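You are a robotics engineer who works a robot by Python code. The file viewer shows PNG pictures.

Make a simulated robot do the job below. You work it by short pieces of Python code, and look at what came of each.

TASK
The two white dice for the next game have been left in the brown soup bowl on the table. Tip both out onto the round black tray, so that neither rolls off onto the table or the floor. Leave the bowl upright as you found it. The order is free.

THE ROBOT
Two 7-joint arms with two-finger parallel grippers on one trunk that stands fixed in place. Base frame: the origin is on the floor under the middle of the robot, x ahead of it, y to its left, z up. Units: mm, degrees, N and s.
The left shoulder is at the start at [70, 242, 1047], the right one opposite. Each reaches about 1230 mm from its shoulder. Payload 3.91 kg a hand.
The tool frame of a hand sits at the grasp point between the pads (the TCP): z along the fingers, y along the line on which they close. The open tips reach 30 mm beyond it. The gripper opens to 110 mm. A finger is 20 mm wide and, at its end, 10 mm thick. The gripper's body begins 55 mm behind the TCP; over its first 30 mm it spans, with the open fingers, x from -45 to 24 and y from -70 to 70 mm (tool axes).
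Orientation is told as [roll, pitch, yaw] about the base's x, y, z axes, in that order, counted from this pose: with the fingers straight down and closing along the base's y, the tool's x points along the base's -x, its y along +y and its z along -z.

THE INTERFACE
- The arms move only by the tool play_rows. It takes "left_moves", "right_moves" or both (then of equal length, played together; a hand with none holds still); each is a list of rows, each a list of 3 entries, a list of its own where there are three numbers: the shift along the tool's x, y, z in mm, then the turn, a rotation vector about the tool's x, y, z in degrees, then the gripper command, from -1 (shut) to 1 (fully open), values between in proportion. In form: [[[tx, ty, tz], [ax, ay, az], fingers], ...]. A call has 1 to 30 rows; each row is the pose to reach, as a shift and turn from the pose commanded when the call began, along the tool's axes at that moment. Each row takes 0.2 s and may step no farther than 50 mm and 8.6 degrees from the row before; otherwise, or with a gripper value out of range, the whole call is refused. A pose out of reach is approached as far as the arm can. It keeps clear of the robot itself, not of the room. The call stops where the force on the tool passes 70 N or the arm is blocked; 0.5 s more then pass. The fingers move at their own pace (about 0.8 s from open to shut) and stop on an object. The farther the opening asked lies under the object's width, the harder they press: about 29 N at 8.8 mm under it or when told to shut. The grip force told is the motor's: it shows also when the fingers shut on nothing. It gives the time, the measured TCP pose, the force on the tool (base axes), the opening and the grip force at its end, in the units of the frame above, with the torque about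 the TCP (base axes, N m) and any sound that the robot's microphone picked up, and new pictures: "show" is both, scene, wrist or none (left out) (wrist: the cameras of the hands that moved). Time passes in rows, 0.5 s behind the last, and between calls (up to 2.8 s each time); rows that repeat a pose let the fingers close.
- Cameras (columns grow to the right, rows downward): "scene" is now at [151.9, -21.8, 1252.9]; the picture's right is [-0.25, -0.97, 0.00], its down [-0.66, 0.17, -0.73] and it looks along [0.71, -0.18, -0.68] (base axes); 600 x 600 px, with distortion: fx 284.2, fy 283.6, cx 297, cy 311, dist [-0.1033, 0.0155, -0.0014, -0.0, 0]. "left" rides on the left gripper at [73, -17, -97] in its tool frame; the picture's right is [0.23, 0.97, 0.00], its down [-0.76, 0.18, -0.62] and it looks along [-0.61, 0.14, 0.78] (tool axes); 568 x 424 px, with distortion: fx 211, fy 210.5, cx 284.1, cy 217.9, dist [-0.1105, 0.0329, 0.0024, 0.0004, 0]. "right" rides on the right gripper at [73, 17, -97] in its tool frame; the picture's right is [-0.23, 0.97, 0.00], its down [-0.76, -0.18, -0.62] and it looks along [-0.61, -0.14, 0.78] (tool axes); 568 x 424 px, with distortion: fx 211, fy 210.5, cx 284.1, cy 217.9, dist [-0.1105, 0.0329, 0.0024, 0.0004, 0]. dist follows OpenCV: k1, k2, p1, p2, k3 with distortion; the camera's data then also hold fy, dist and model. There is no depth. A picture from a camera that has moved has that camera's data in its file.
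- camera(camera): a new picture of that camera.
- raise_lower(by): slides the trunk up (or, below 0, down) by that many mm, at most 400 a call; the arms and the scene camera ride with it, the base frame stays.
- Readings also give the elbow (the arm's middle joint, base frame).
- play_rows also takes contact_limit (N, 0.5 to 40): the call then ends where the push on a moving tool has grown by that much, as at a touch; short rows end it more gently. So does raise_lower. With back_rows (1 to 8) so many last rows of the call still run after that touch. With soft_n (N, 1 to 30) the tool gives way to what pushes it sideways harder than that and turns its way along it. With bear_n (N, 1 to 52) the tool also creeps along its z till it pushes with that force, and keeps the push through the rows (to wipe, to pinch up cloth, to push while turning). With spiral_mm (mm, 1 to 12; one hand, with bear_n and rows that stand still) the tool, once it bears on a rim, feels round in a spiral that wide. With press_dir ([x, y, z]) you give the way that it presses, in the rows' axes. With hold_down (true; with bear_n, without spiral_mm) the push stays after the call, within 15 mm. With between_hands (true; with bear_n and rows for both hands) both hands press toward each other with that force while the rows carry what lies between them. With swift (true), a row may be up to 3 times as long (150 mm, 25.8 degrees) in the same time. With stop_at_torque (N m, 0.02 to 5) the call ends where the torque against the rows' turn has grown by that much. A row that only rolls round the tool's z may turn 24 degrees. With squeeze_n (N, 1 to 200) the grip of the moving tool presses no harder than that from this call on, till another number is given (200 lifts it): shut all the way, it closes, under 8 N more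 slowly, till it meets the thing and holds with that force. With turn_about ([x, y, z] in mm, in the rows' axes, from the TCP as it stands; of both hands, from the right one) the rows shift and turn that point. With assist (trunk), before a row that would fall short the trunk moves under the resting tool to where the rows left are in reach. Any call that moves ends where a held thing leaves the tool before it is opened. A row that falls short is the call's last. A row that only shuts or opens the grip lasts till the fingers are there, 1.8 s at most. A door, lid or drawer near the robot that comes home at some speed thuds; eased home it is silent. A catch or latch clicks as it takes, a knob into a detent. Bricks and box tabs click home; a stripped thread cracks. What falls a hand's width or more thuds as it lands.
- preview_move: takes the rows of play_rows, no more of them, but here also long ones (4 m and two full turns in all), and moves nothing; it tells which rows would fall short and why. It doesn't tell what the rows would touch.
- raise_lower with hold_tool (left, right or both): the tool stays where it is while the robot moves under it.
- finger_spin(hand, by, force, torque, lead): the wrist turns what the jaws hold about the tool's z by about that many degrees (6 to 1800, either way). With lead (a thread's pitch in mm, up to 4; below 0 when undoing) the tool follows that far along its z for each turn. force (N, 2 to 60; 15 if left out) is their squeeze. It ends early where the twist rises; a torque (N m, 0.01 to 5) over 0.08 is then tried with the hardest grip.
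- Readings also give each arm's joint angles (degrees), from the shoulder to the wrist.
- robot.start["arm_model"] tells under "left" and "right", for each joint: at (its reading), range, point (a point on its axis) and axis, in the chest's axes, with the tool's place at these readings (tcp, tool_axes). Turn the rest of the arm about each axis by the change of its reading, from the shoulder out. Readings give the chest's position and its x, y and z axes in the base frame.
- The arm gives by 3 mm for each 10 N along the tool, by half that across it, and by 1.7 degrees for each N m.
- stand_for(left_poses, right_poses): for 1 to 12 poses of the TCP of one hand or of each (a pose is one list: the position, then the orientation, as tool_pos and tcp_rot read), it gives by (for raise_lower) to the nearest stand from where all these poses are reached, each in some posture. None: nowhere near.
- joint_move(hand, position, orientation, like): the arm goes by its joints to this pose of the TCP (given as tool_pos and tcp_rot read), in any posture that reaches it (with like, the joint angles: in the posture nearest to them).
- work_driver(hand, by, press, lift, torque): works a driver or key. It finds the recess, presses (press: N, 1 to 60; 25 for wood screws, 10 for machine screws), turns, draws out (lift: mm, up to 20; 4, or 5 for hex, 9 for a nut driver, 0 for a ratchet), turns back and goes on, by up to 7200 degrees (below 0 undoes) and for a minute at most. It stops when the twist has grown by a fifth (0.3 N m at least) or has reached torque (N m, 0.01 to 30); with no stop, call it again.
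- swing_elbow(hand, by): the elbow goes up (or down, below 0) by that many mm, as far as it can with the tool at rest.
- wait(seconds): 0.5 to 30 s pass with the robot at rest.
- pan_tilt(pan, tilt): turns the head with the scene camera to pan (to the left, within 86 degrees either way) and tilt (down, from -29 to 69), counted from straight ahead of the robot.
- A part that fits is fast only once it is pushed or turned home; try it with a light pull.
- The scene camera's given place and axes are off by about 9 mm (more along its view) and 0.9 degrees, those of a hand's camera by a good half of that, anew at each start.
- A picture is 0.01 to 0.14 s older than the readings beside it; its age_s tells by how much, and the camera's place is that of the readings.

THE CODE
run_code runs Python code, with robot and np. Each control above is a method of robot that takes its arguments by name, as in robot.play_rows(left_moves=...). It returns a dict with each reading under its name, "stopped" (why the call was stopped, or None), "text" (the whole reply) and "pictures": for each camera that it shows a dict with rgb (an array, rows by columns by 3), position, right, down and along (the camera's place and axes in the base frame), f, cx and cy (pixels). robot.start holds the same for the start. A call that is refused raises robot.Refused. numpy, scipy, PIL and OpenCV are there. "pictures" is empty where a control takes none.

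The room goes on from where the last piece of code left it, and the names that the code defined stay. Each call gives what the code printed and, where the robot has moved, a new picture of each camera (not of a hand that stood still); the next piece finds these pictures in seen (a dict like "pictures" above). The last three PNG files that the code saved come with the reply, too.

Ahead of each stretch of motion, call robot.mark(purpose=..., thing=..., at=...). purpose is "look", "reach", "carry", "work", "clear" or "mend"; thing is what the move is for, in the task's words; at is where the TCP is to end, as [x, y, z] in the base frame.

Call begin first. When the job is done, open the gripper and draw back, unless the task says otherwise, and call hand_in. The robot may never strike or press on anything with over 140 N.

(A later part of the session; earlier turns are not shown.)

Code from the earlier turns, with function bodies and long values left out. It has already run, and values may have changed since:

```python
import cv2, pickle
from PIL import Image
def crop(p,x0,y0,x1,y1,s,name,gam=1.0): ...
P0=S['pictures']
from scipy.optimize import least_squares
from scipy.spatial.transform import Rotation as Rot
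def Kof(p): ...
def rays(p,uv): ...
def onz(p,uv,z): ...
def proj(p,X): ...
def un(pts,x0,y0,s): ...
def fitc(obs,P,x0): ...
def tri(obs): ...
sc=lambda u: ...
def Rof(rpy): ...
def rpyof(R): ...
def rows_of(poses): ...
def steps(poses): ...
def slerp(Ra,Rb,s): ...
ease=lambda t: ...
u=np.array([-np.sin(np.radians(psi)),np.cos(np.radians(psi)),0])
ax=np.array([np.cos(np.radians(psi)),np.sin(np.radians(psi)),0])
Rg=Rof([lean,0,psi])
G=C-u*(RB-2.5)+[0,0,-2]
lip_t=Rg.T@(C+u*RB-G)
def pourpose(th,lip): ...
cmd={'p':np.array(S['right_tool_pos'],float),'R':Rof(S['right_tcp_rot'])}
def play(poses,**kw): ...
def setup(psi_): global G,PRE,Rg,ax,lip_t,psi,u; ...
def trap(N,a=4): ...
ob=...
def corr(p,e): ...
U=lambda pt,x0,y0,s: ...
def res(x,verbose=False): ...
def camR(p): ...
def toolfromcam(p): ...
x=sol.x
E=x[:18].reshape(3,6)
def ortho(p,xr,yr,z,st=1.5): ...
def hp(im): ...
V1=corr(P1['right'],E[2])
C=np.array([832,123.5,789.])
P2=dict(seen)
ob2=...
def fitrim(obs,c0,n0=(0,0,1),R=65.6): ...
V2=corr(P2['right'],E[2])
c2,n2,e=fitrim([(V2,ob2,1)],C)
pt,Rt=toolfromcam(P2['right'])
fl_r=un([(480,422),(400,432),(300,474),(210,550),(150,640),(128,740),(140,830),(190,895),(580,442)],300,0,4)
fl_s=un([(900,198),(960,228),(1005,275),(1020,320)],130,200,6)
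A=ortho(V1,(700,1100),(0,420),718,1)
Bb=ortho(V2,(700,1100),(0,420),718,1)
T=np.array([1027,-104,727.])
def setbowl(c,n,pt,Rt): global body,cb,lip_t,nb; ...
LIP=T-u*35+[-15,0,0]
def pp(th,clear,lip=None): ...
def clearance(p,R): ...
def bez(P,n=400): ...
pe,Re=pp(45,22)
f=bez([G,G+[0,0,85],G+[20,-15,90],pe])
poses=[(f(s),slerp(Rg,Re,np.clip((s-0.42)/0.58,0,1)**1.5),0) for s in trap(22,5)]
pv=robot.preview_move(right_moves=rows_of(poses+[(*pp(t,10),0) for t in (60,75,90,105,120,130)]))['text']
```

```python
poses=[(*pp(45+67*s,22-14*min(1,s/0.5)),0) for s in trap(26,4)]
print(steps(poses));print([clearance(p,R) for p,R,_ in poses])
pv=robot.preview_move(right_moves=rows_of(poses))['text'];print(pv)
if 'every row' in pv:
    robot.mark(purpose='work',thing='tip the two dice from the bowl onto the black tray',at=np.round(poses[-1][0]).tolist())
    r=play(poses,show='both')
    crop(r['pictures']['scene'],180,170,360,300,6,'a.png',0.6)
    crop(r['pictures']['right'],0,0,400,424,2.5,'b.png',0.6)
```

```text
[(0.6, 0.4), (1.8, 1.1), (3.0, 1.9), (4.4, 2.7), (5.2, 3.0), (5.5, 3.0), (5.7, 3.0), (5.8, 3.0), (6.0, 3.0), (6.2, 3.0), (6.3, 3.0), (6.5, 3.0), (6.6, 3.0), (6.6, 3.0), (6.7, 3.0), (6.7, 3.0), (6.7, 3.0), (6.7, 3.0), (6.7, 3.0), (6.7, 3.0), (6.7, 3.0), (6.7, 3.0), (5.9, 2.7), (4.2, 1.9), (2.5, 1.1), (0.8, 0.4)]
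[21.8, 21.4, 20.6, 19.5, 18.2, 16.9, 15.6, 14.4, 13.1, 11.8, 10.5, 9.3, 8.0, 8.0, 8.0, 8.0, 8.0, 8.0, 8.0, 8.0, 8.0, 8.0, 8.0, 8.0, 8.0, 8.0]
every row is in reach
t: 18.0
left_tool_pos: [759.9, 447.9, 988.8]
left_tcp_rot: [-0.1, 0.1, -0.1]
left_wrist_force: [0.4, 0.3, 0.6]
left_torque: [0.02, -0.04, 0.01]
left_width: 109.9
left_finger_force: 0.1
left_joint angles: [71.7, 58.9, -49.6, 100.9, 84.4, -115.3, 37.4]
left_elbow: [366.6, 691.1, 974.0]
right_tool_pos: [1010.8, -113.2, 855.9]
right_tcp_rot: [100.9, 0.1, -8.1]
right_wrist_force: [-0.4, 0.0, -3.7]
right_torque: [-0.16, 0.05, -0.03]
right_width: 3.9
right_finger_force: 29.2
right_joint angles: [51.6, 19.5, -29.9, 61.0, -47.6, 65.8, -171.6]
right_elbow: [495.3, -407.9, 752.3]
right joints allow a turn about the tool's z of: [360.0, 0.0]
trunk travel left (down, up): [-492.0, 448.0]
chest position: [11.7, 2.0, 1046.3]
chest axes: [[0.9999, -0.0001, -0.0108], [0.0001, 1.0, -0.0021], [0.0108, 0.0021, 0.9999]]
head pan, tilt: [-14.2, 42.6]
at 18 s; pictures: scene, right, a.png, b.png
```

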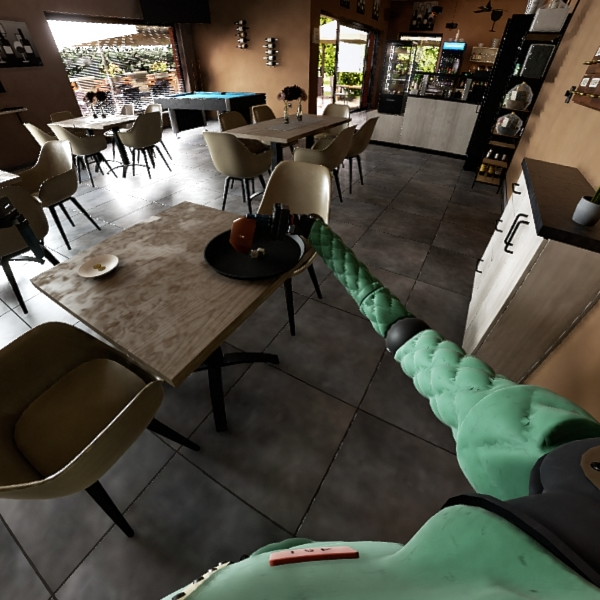

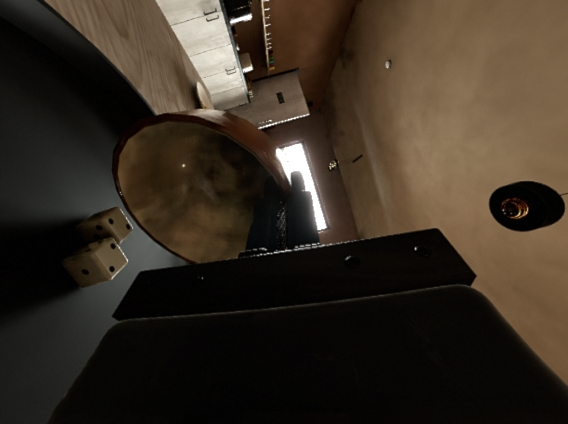

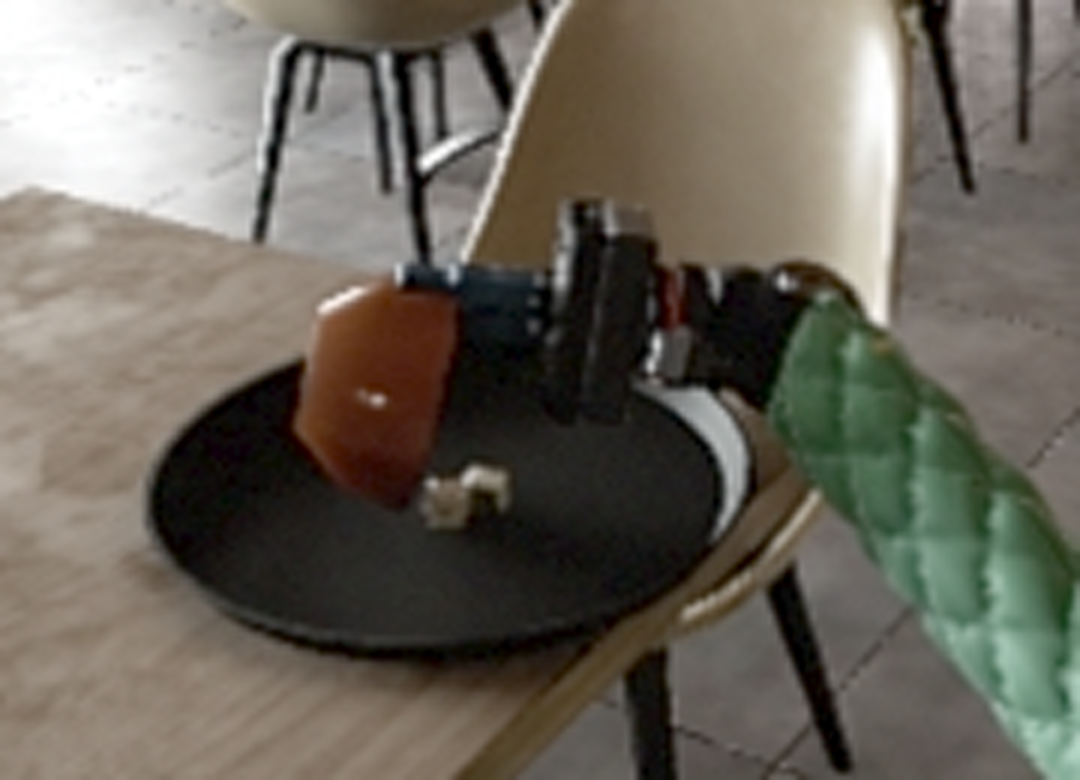

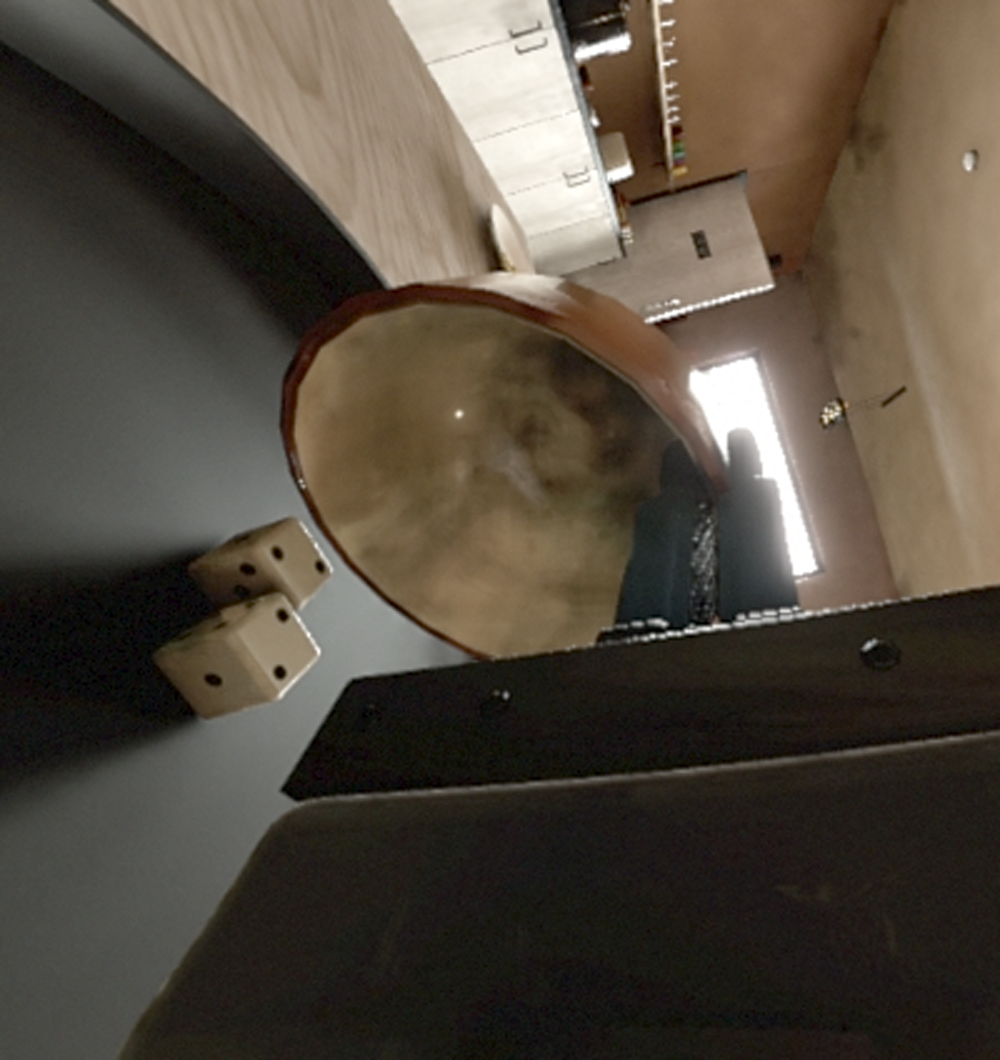

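```python
ntilt=np.array([-0.017,0.030,1]);ntilt/=np.linalg.norm(ntilt)
Rp=Rot.from_rotvec(np.cross(ntilt,[0,0,1])).as_matrix()@Rg
Cp=np.array([831.5,122,787.5]);PL=Cp-Rp@cb;print(PL,rpyof(Rp))
Ra=cmd['R'].copy();ca=cmd['p']+Ra@cb
f=bez([ca,ca+[0,25,75],Cp+[10,-10,120],Cp+[0,0,10]])
poses=[]
for s in trap(28,5):
    R=slerp(Ra,Rp,np.sin(np.pi/2*min(1,s/0.85)));poses.append((f(s)-R@cb,R,0))
print(steps(poses));print([clearance(p,R) for p,R,_ in poses])
pv=robot.preview_move(right_moves=rows_of(poses))['text'];print(pv)
if 'every row' in pv:
    robot.mark(purpose='carry',thing='brown soup bowl, back upright to its place',at=np.round(PL).tolist())
    r=play(poses)
```

```text
[842.55589693 182.26341429 788.4347735 ] [-9.43411351  1.20290527 -7.98356075]
[(2.2, 0.9), (6.6, 2.7), (11.0, 4.4), (15.3, 6.2), (19.3, 7.9), (21.0, 8.6), (20.5, 8.4), (20.0, 8.2), (19.4, 7.9), (18.9, 7.5), (18.3, 7.1), (17.8, 6.7), (17.4, 6.2), (16.9, 5.6), (16.6, 5.1), (16.3, 4.5), (16.0, 3.8), (15.8, 3.2), (15.6, 2.5), (15.4, 1.8), (15.2, 1.1), (14.9, 0.4), (14.6, 0.0), (13.2, 0.0), (10.2, 0.0), (7.3, 0.0), (4.4, 0.0), (1.5, 0.0)]
[9.1, 12.2, 17.5, 24.6, 33.5, 42.0, 47.5, 52.3, 56.7, 57.3, 49.7, 47.5, 45.7, 46.4, 47.8, 48.7, 49.3, 61.4, 67.9, 64.1, 57.7, 49.3, 39.0, 28.1, 18.6, 11.6, 7.3, 5.8]
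every row is in reach
t: 23.7
left_tool_pos: [759.8, 447.9, 988.7]
left_tcp_rot: [-0.1, 0.1, -0.1]
left_wrist_force: [0.4, -0.3, 0.0]
left_torque: [0.01, 0.01, 0.01]
left_width: 109.9
left_finger_force: 0.1
left_joint angles: [71.8, 58.7, -49.7, 101.1, 84.4, -115.5, 37.6]
left_elbow: [365.4, 693.7, 973.3]
right_tool_pos: [841.1, 181.3, 801.8]
right_tcp_rot: [-9.4, 1.2, -8.0]
right_wrist_force: [0.2, 0.0, -3.3]
right_torque: [0.15, -0.02, 0.0]
right_width: 3.9
right_finger_force: 28.5
right_joint angles: [85.8, 3.5, -88.9, 70.8, -96.0, 98.3, -104.9]
right_elbow: [612.2, -239.8, 1006.7]
right joints allow a turn about the tool's z of: [280.0, -60.0]
trunk travel left (down, up): [-492.0, 448.0]
chest position: [11.4, 5.1, 1045.3]
chest axes: [[0.9999, 0.0, -0.0109], [0.0, 1.0, -0.0045], [0.0109, 0.0045, 0.9999]]
head pan, tilt: [-14.2, 42.6]
at 24 s; pictures: scene, right
```

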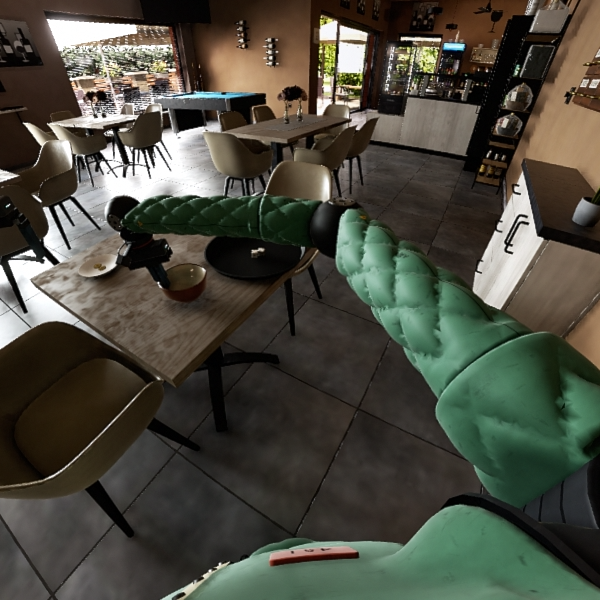

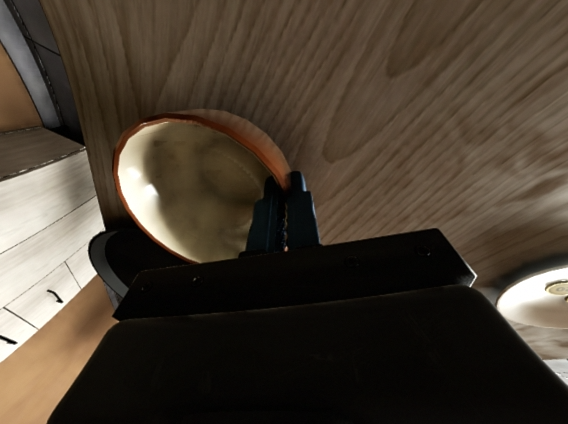

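```python
p0=cmd['p'].copy()
poses=[(p0-[0,0,d],Rp,0) for d in (3,6,8,9.5,11,12,13)]
r=play(poses,contact_limit=4)
```

```text
t: 25.4
left_tool_pos: [759.6, 447.9, 988.9]
left_tcp_rot: [0.0, 0.1, -0.1]
left_wrist_force: [-0.5, 1.1, 0.8]
left_torque: [-0.04, 0.0, -0.01]
left_width: 109.9
left_finger_force: 0.1
left_joint angles: [71.8, 58.7, -49.7, 101.1, 84.4, -115.5, 37.6]
left_elbow: [366.1, 691.5, 973.0]
right_tool_pos: [841.2, 181.1, 791.1]
right_tcp_rot: [-9.5, 1.1, -8.0]
right_wrist_force: [0.3, 0.7, 1.0]
right_torque: [0.06, -0.13, 0.01]
right_width: 3.9
right_finger_force: 29.0
right_joint angles: [85.2, 3.4, -89.4, 70.5, -96.5, 97.7, -105.0]
right_elbow: [610.6, -237.2, 1002.9]
right joints allow a turn about the tool's z of: [280.0, -60.0]
trunk travel left (down, up): [-492.0, 448.0]
chest position: [11.2, 5.0, 1045.4]
chest axes: [[0.9999, -0.0001, -0.0107], [0.0, 1.0, -0.0044], [0.0107, 0.0044, 0.9999]]
head pan, tilt: [-14.2, 42.6]
at 25 s; pictures: scene, right
```

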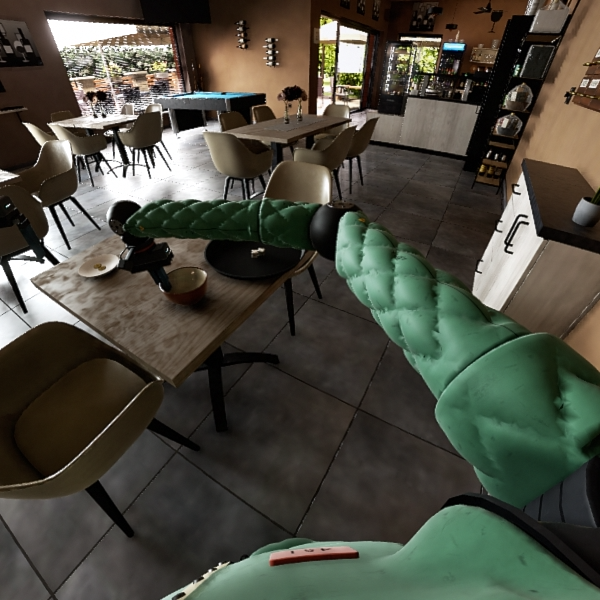

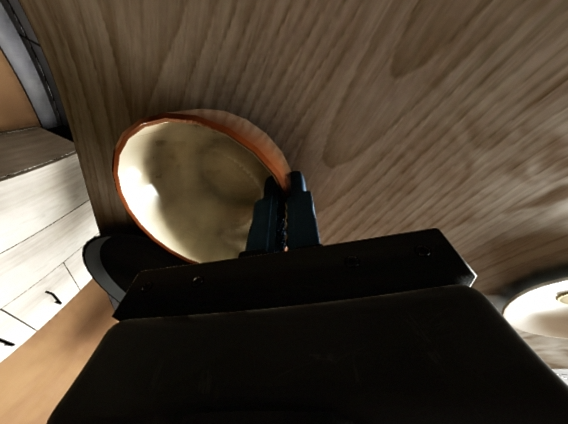

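```python
print(r['stopped'],cmd['p'])
p0,Ra=cmd['p'].copy(),cmd['R'].copy()
END=np.array([785,170,935.])
f=bez([p0,p0-Ra[:,2]*70,p0-Ra[:,2]*100,END])
poses=[(p0,Ra,36)]+[(f(s),Ra,36+74*np.clip((s-0.35)/0.5,0,1)) for s in trap(10,3)]
pv=robot.preview_move(right_moves=rows_of(poses))['text'];print(pv)
if 'every row' in pv:
    robot.mark(purpose='clear',thing='brown soup bowl',at=END.tolist())
    r=play(poses,show='both')
    crop(r['pictures']['scene'],130,200,330,340,6,'a.png',0.7)
    crop(robot.camera(camera='left')['pictures']['left'],0,0,284,290,3,'b.png',0.7)
```

```text
None [842.55589693 182.26341429 785.4347735 ]
every row is in reach
t: 28.9
left_tool_pos: [759.8, 447.9, 988.7]
left_tcp_rot: [-0.1, 0.1, -0.1]
left_wrist_force: [-0.2, 1.0, 0.9]
left_torque: [0.01, -0.02, -0.05]
left_width: 109.9
left_finger_force: 0.0
left_joint angles: [71.8, 58.7, -49.7, 101.0, 84.3, -115.5, 37.6]
left_elbow: [371.0, 689.2, 972.1]
right_tool_pos: [784.1, 168.7, 937.3]
right_tcp_rot: [-9.5, 1.1, -8.0]
right_wrist_force: [0.0, 0.0, 0.3]
right_torque: [0.0, 0.02, -0.02]
right_width: 109.5
right_finger_force: 0.0
right_joint angles: [96.4, 7.3, -89.1, 81.2, -84.8, 101.9, -98.1]
right_elbow: [606.1, -273.6, 1108.8]
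right joints allow a turn about the tool's z of: [270.0, -70.0]
trunk travel left (down, up): [-492.0, 448.0]
chest position: [10.9, 4.8, 1045.1]
chest axes: [[0.9999, 0.0, -0.0104], [0.0, 1.0, -0.0042], [0.0104, 0.0042, 0.9999]]
head pan, tilt: [-14.2, 42.6]
at 29 s; pictures: scene, right, a.png, b.png
```

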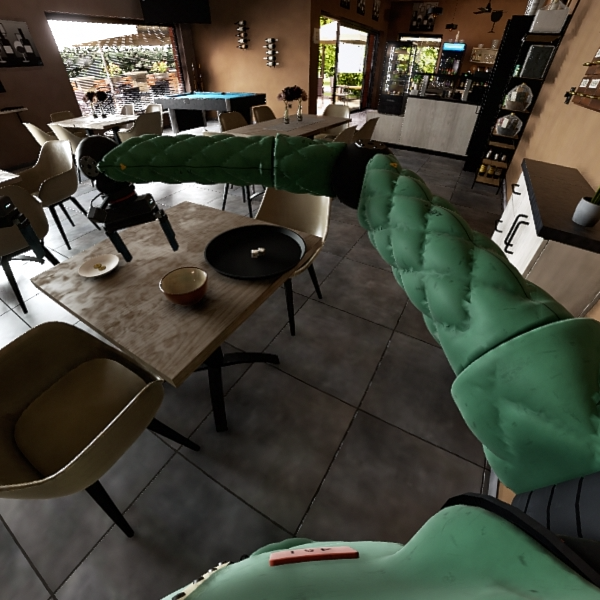

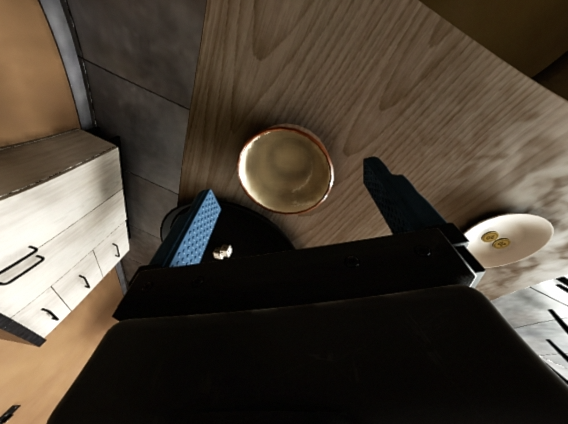

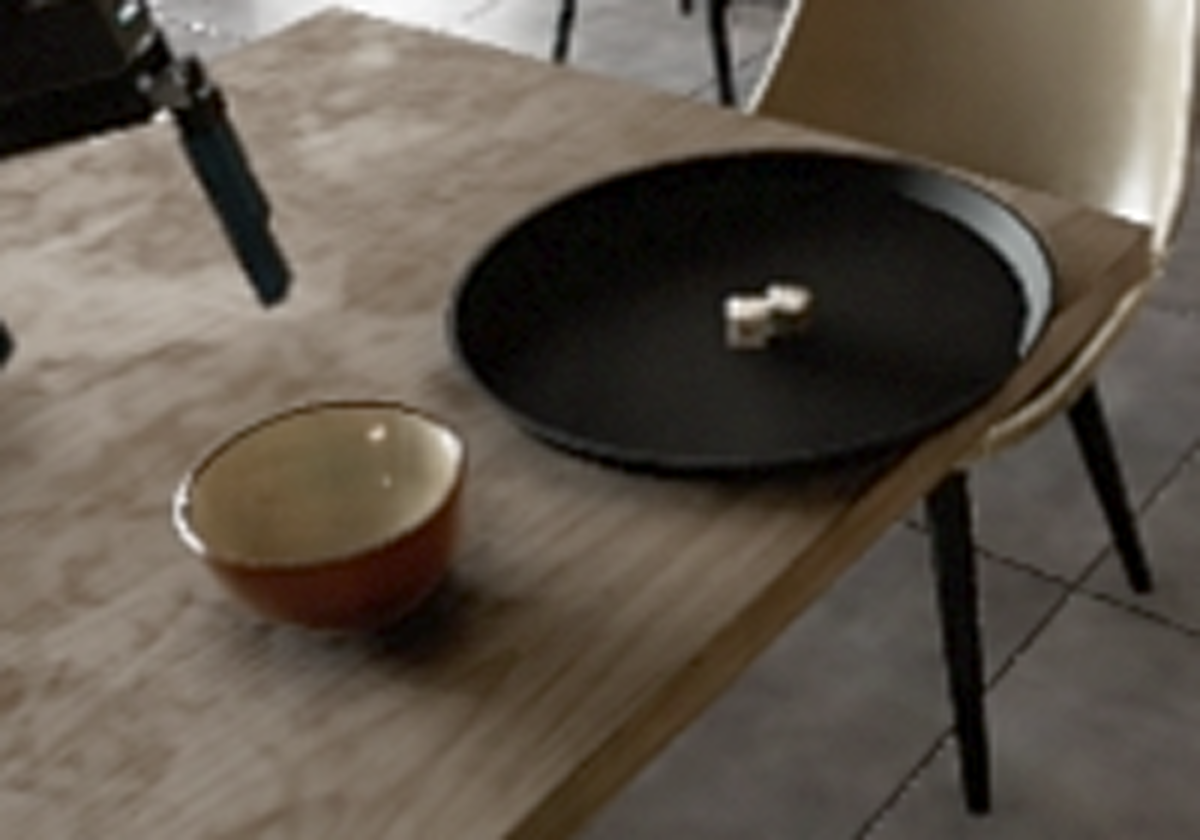

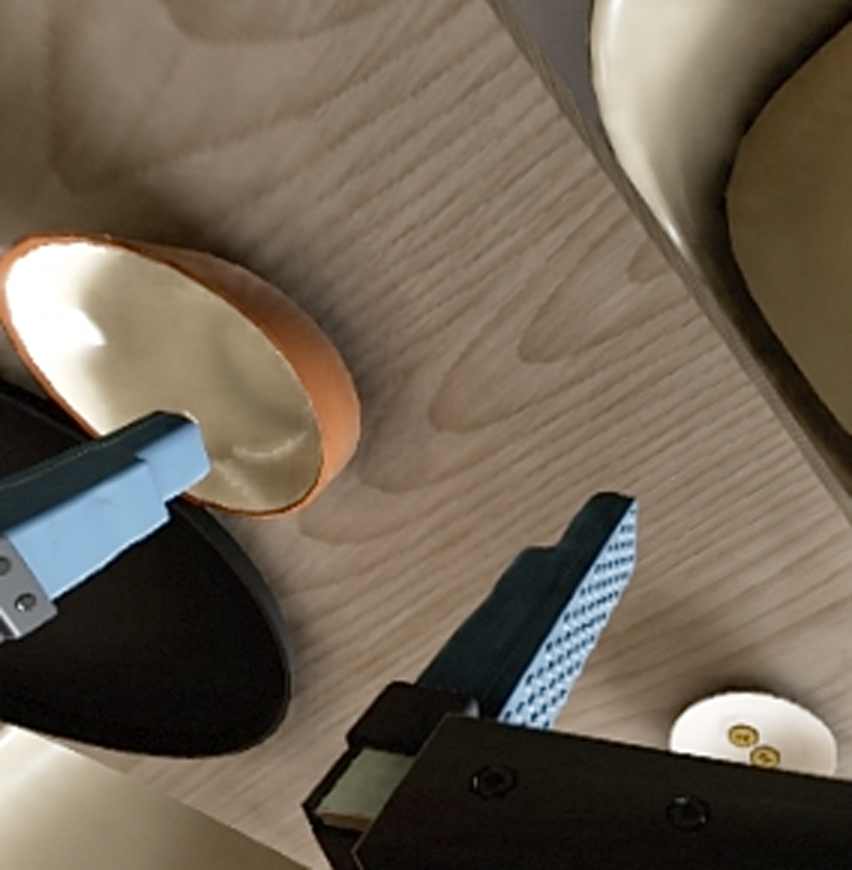

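Request:
hand_in()

```text
Handed in.
```

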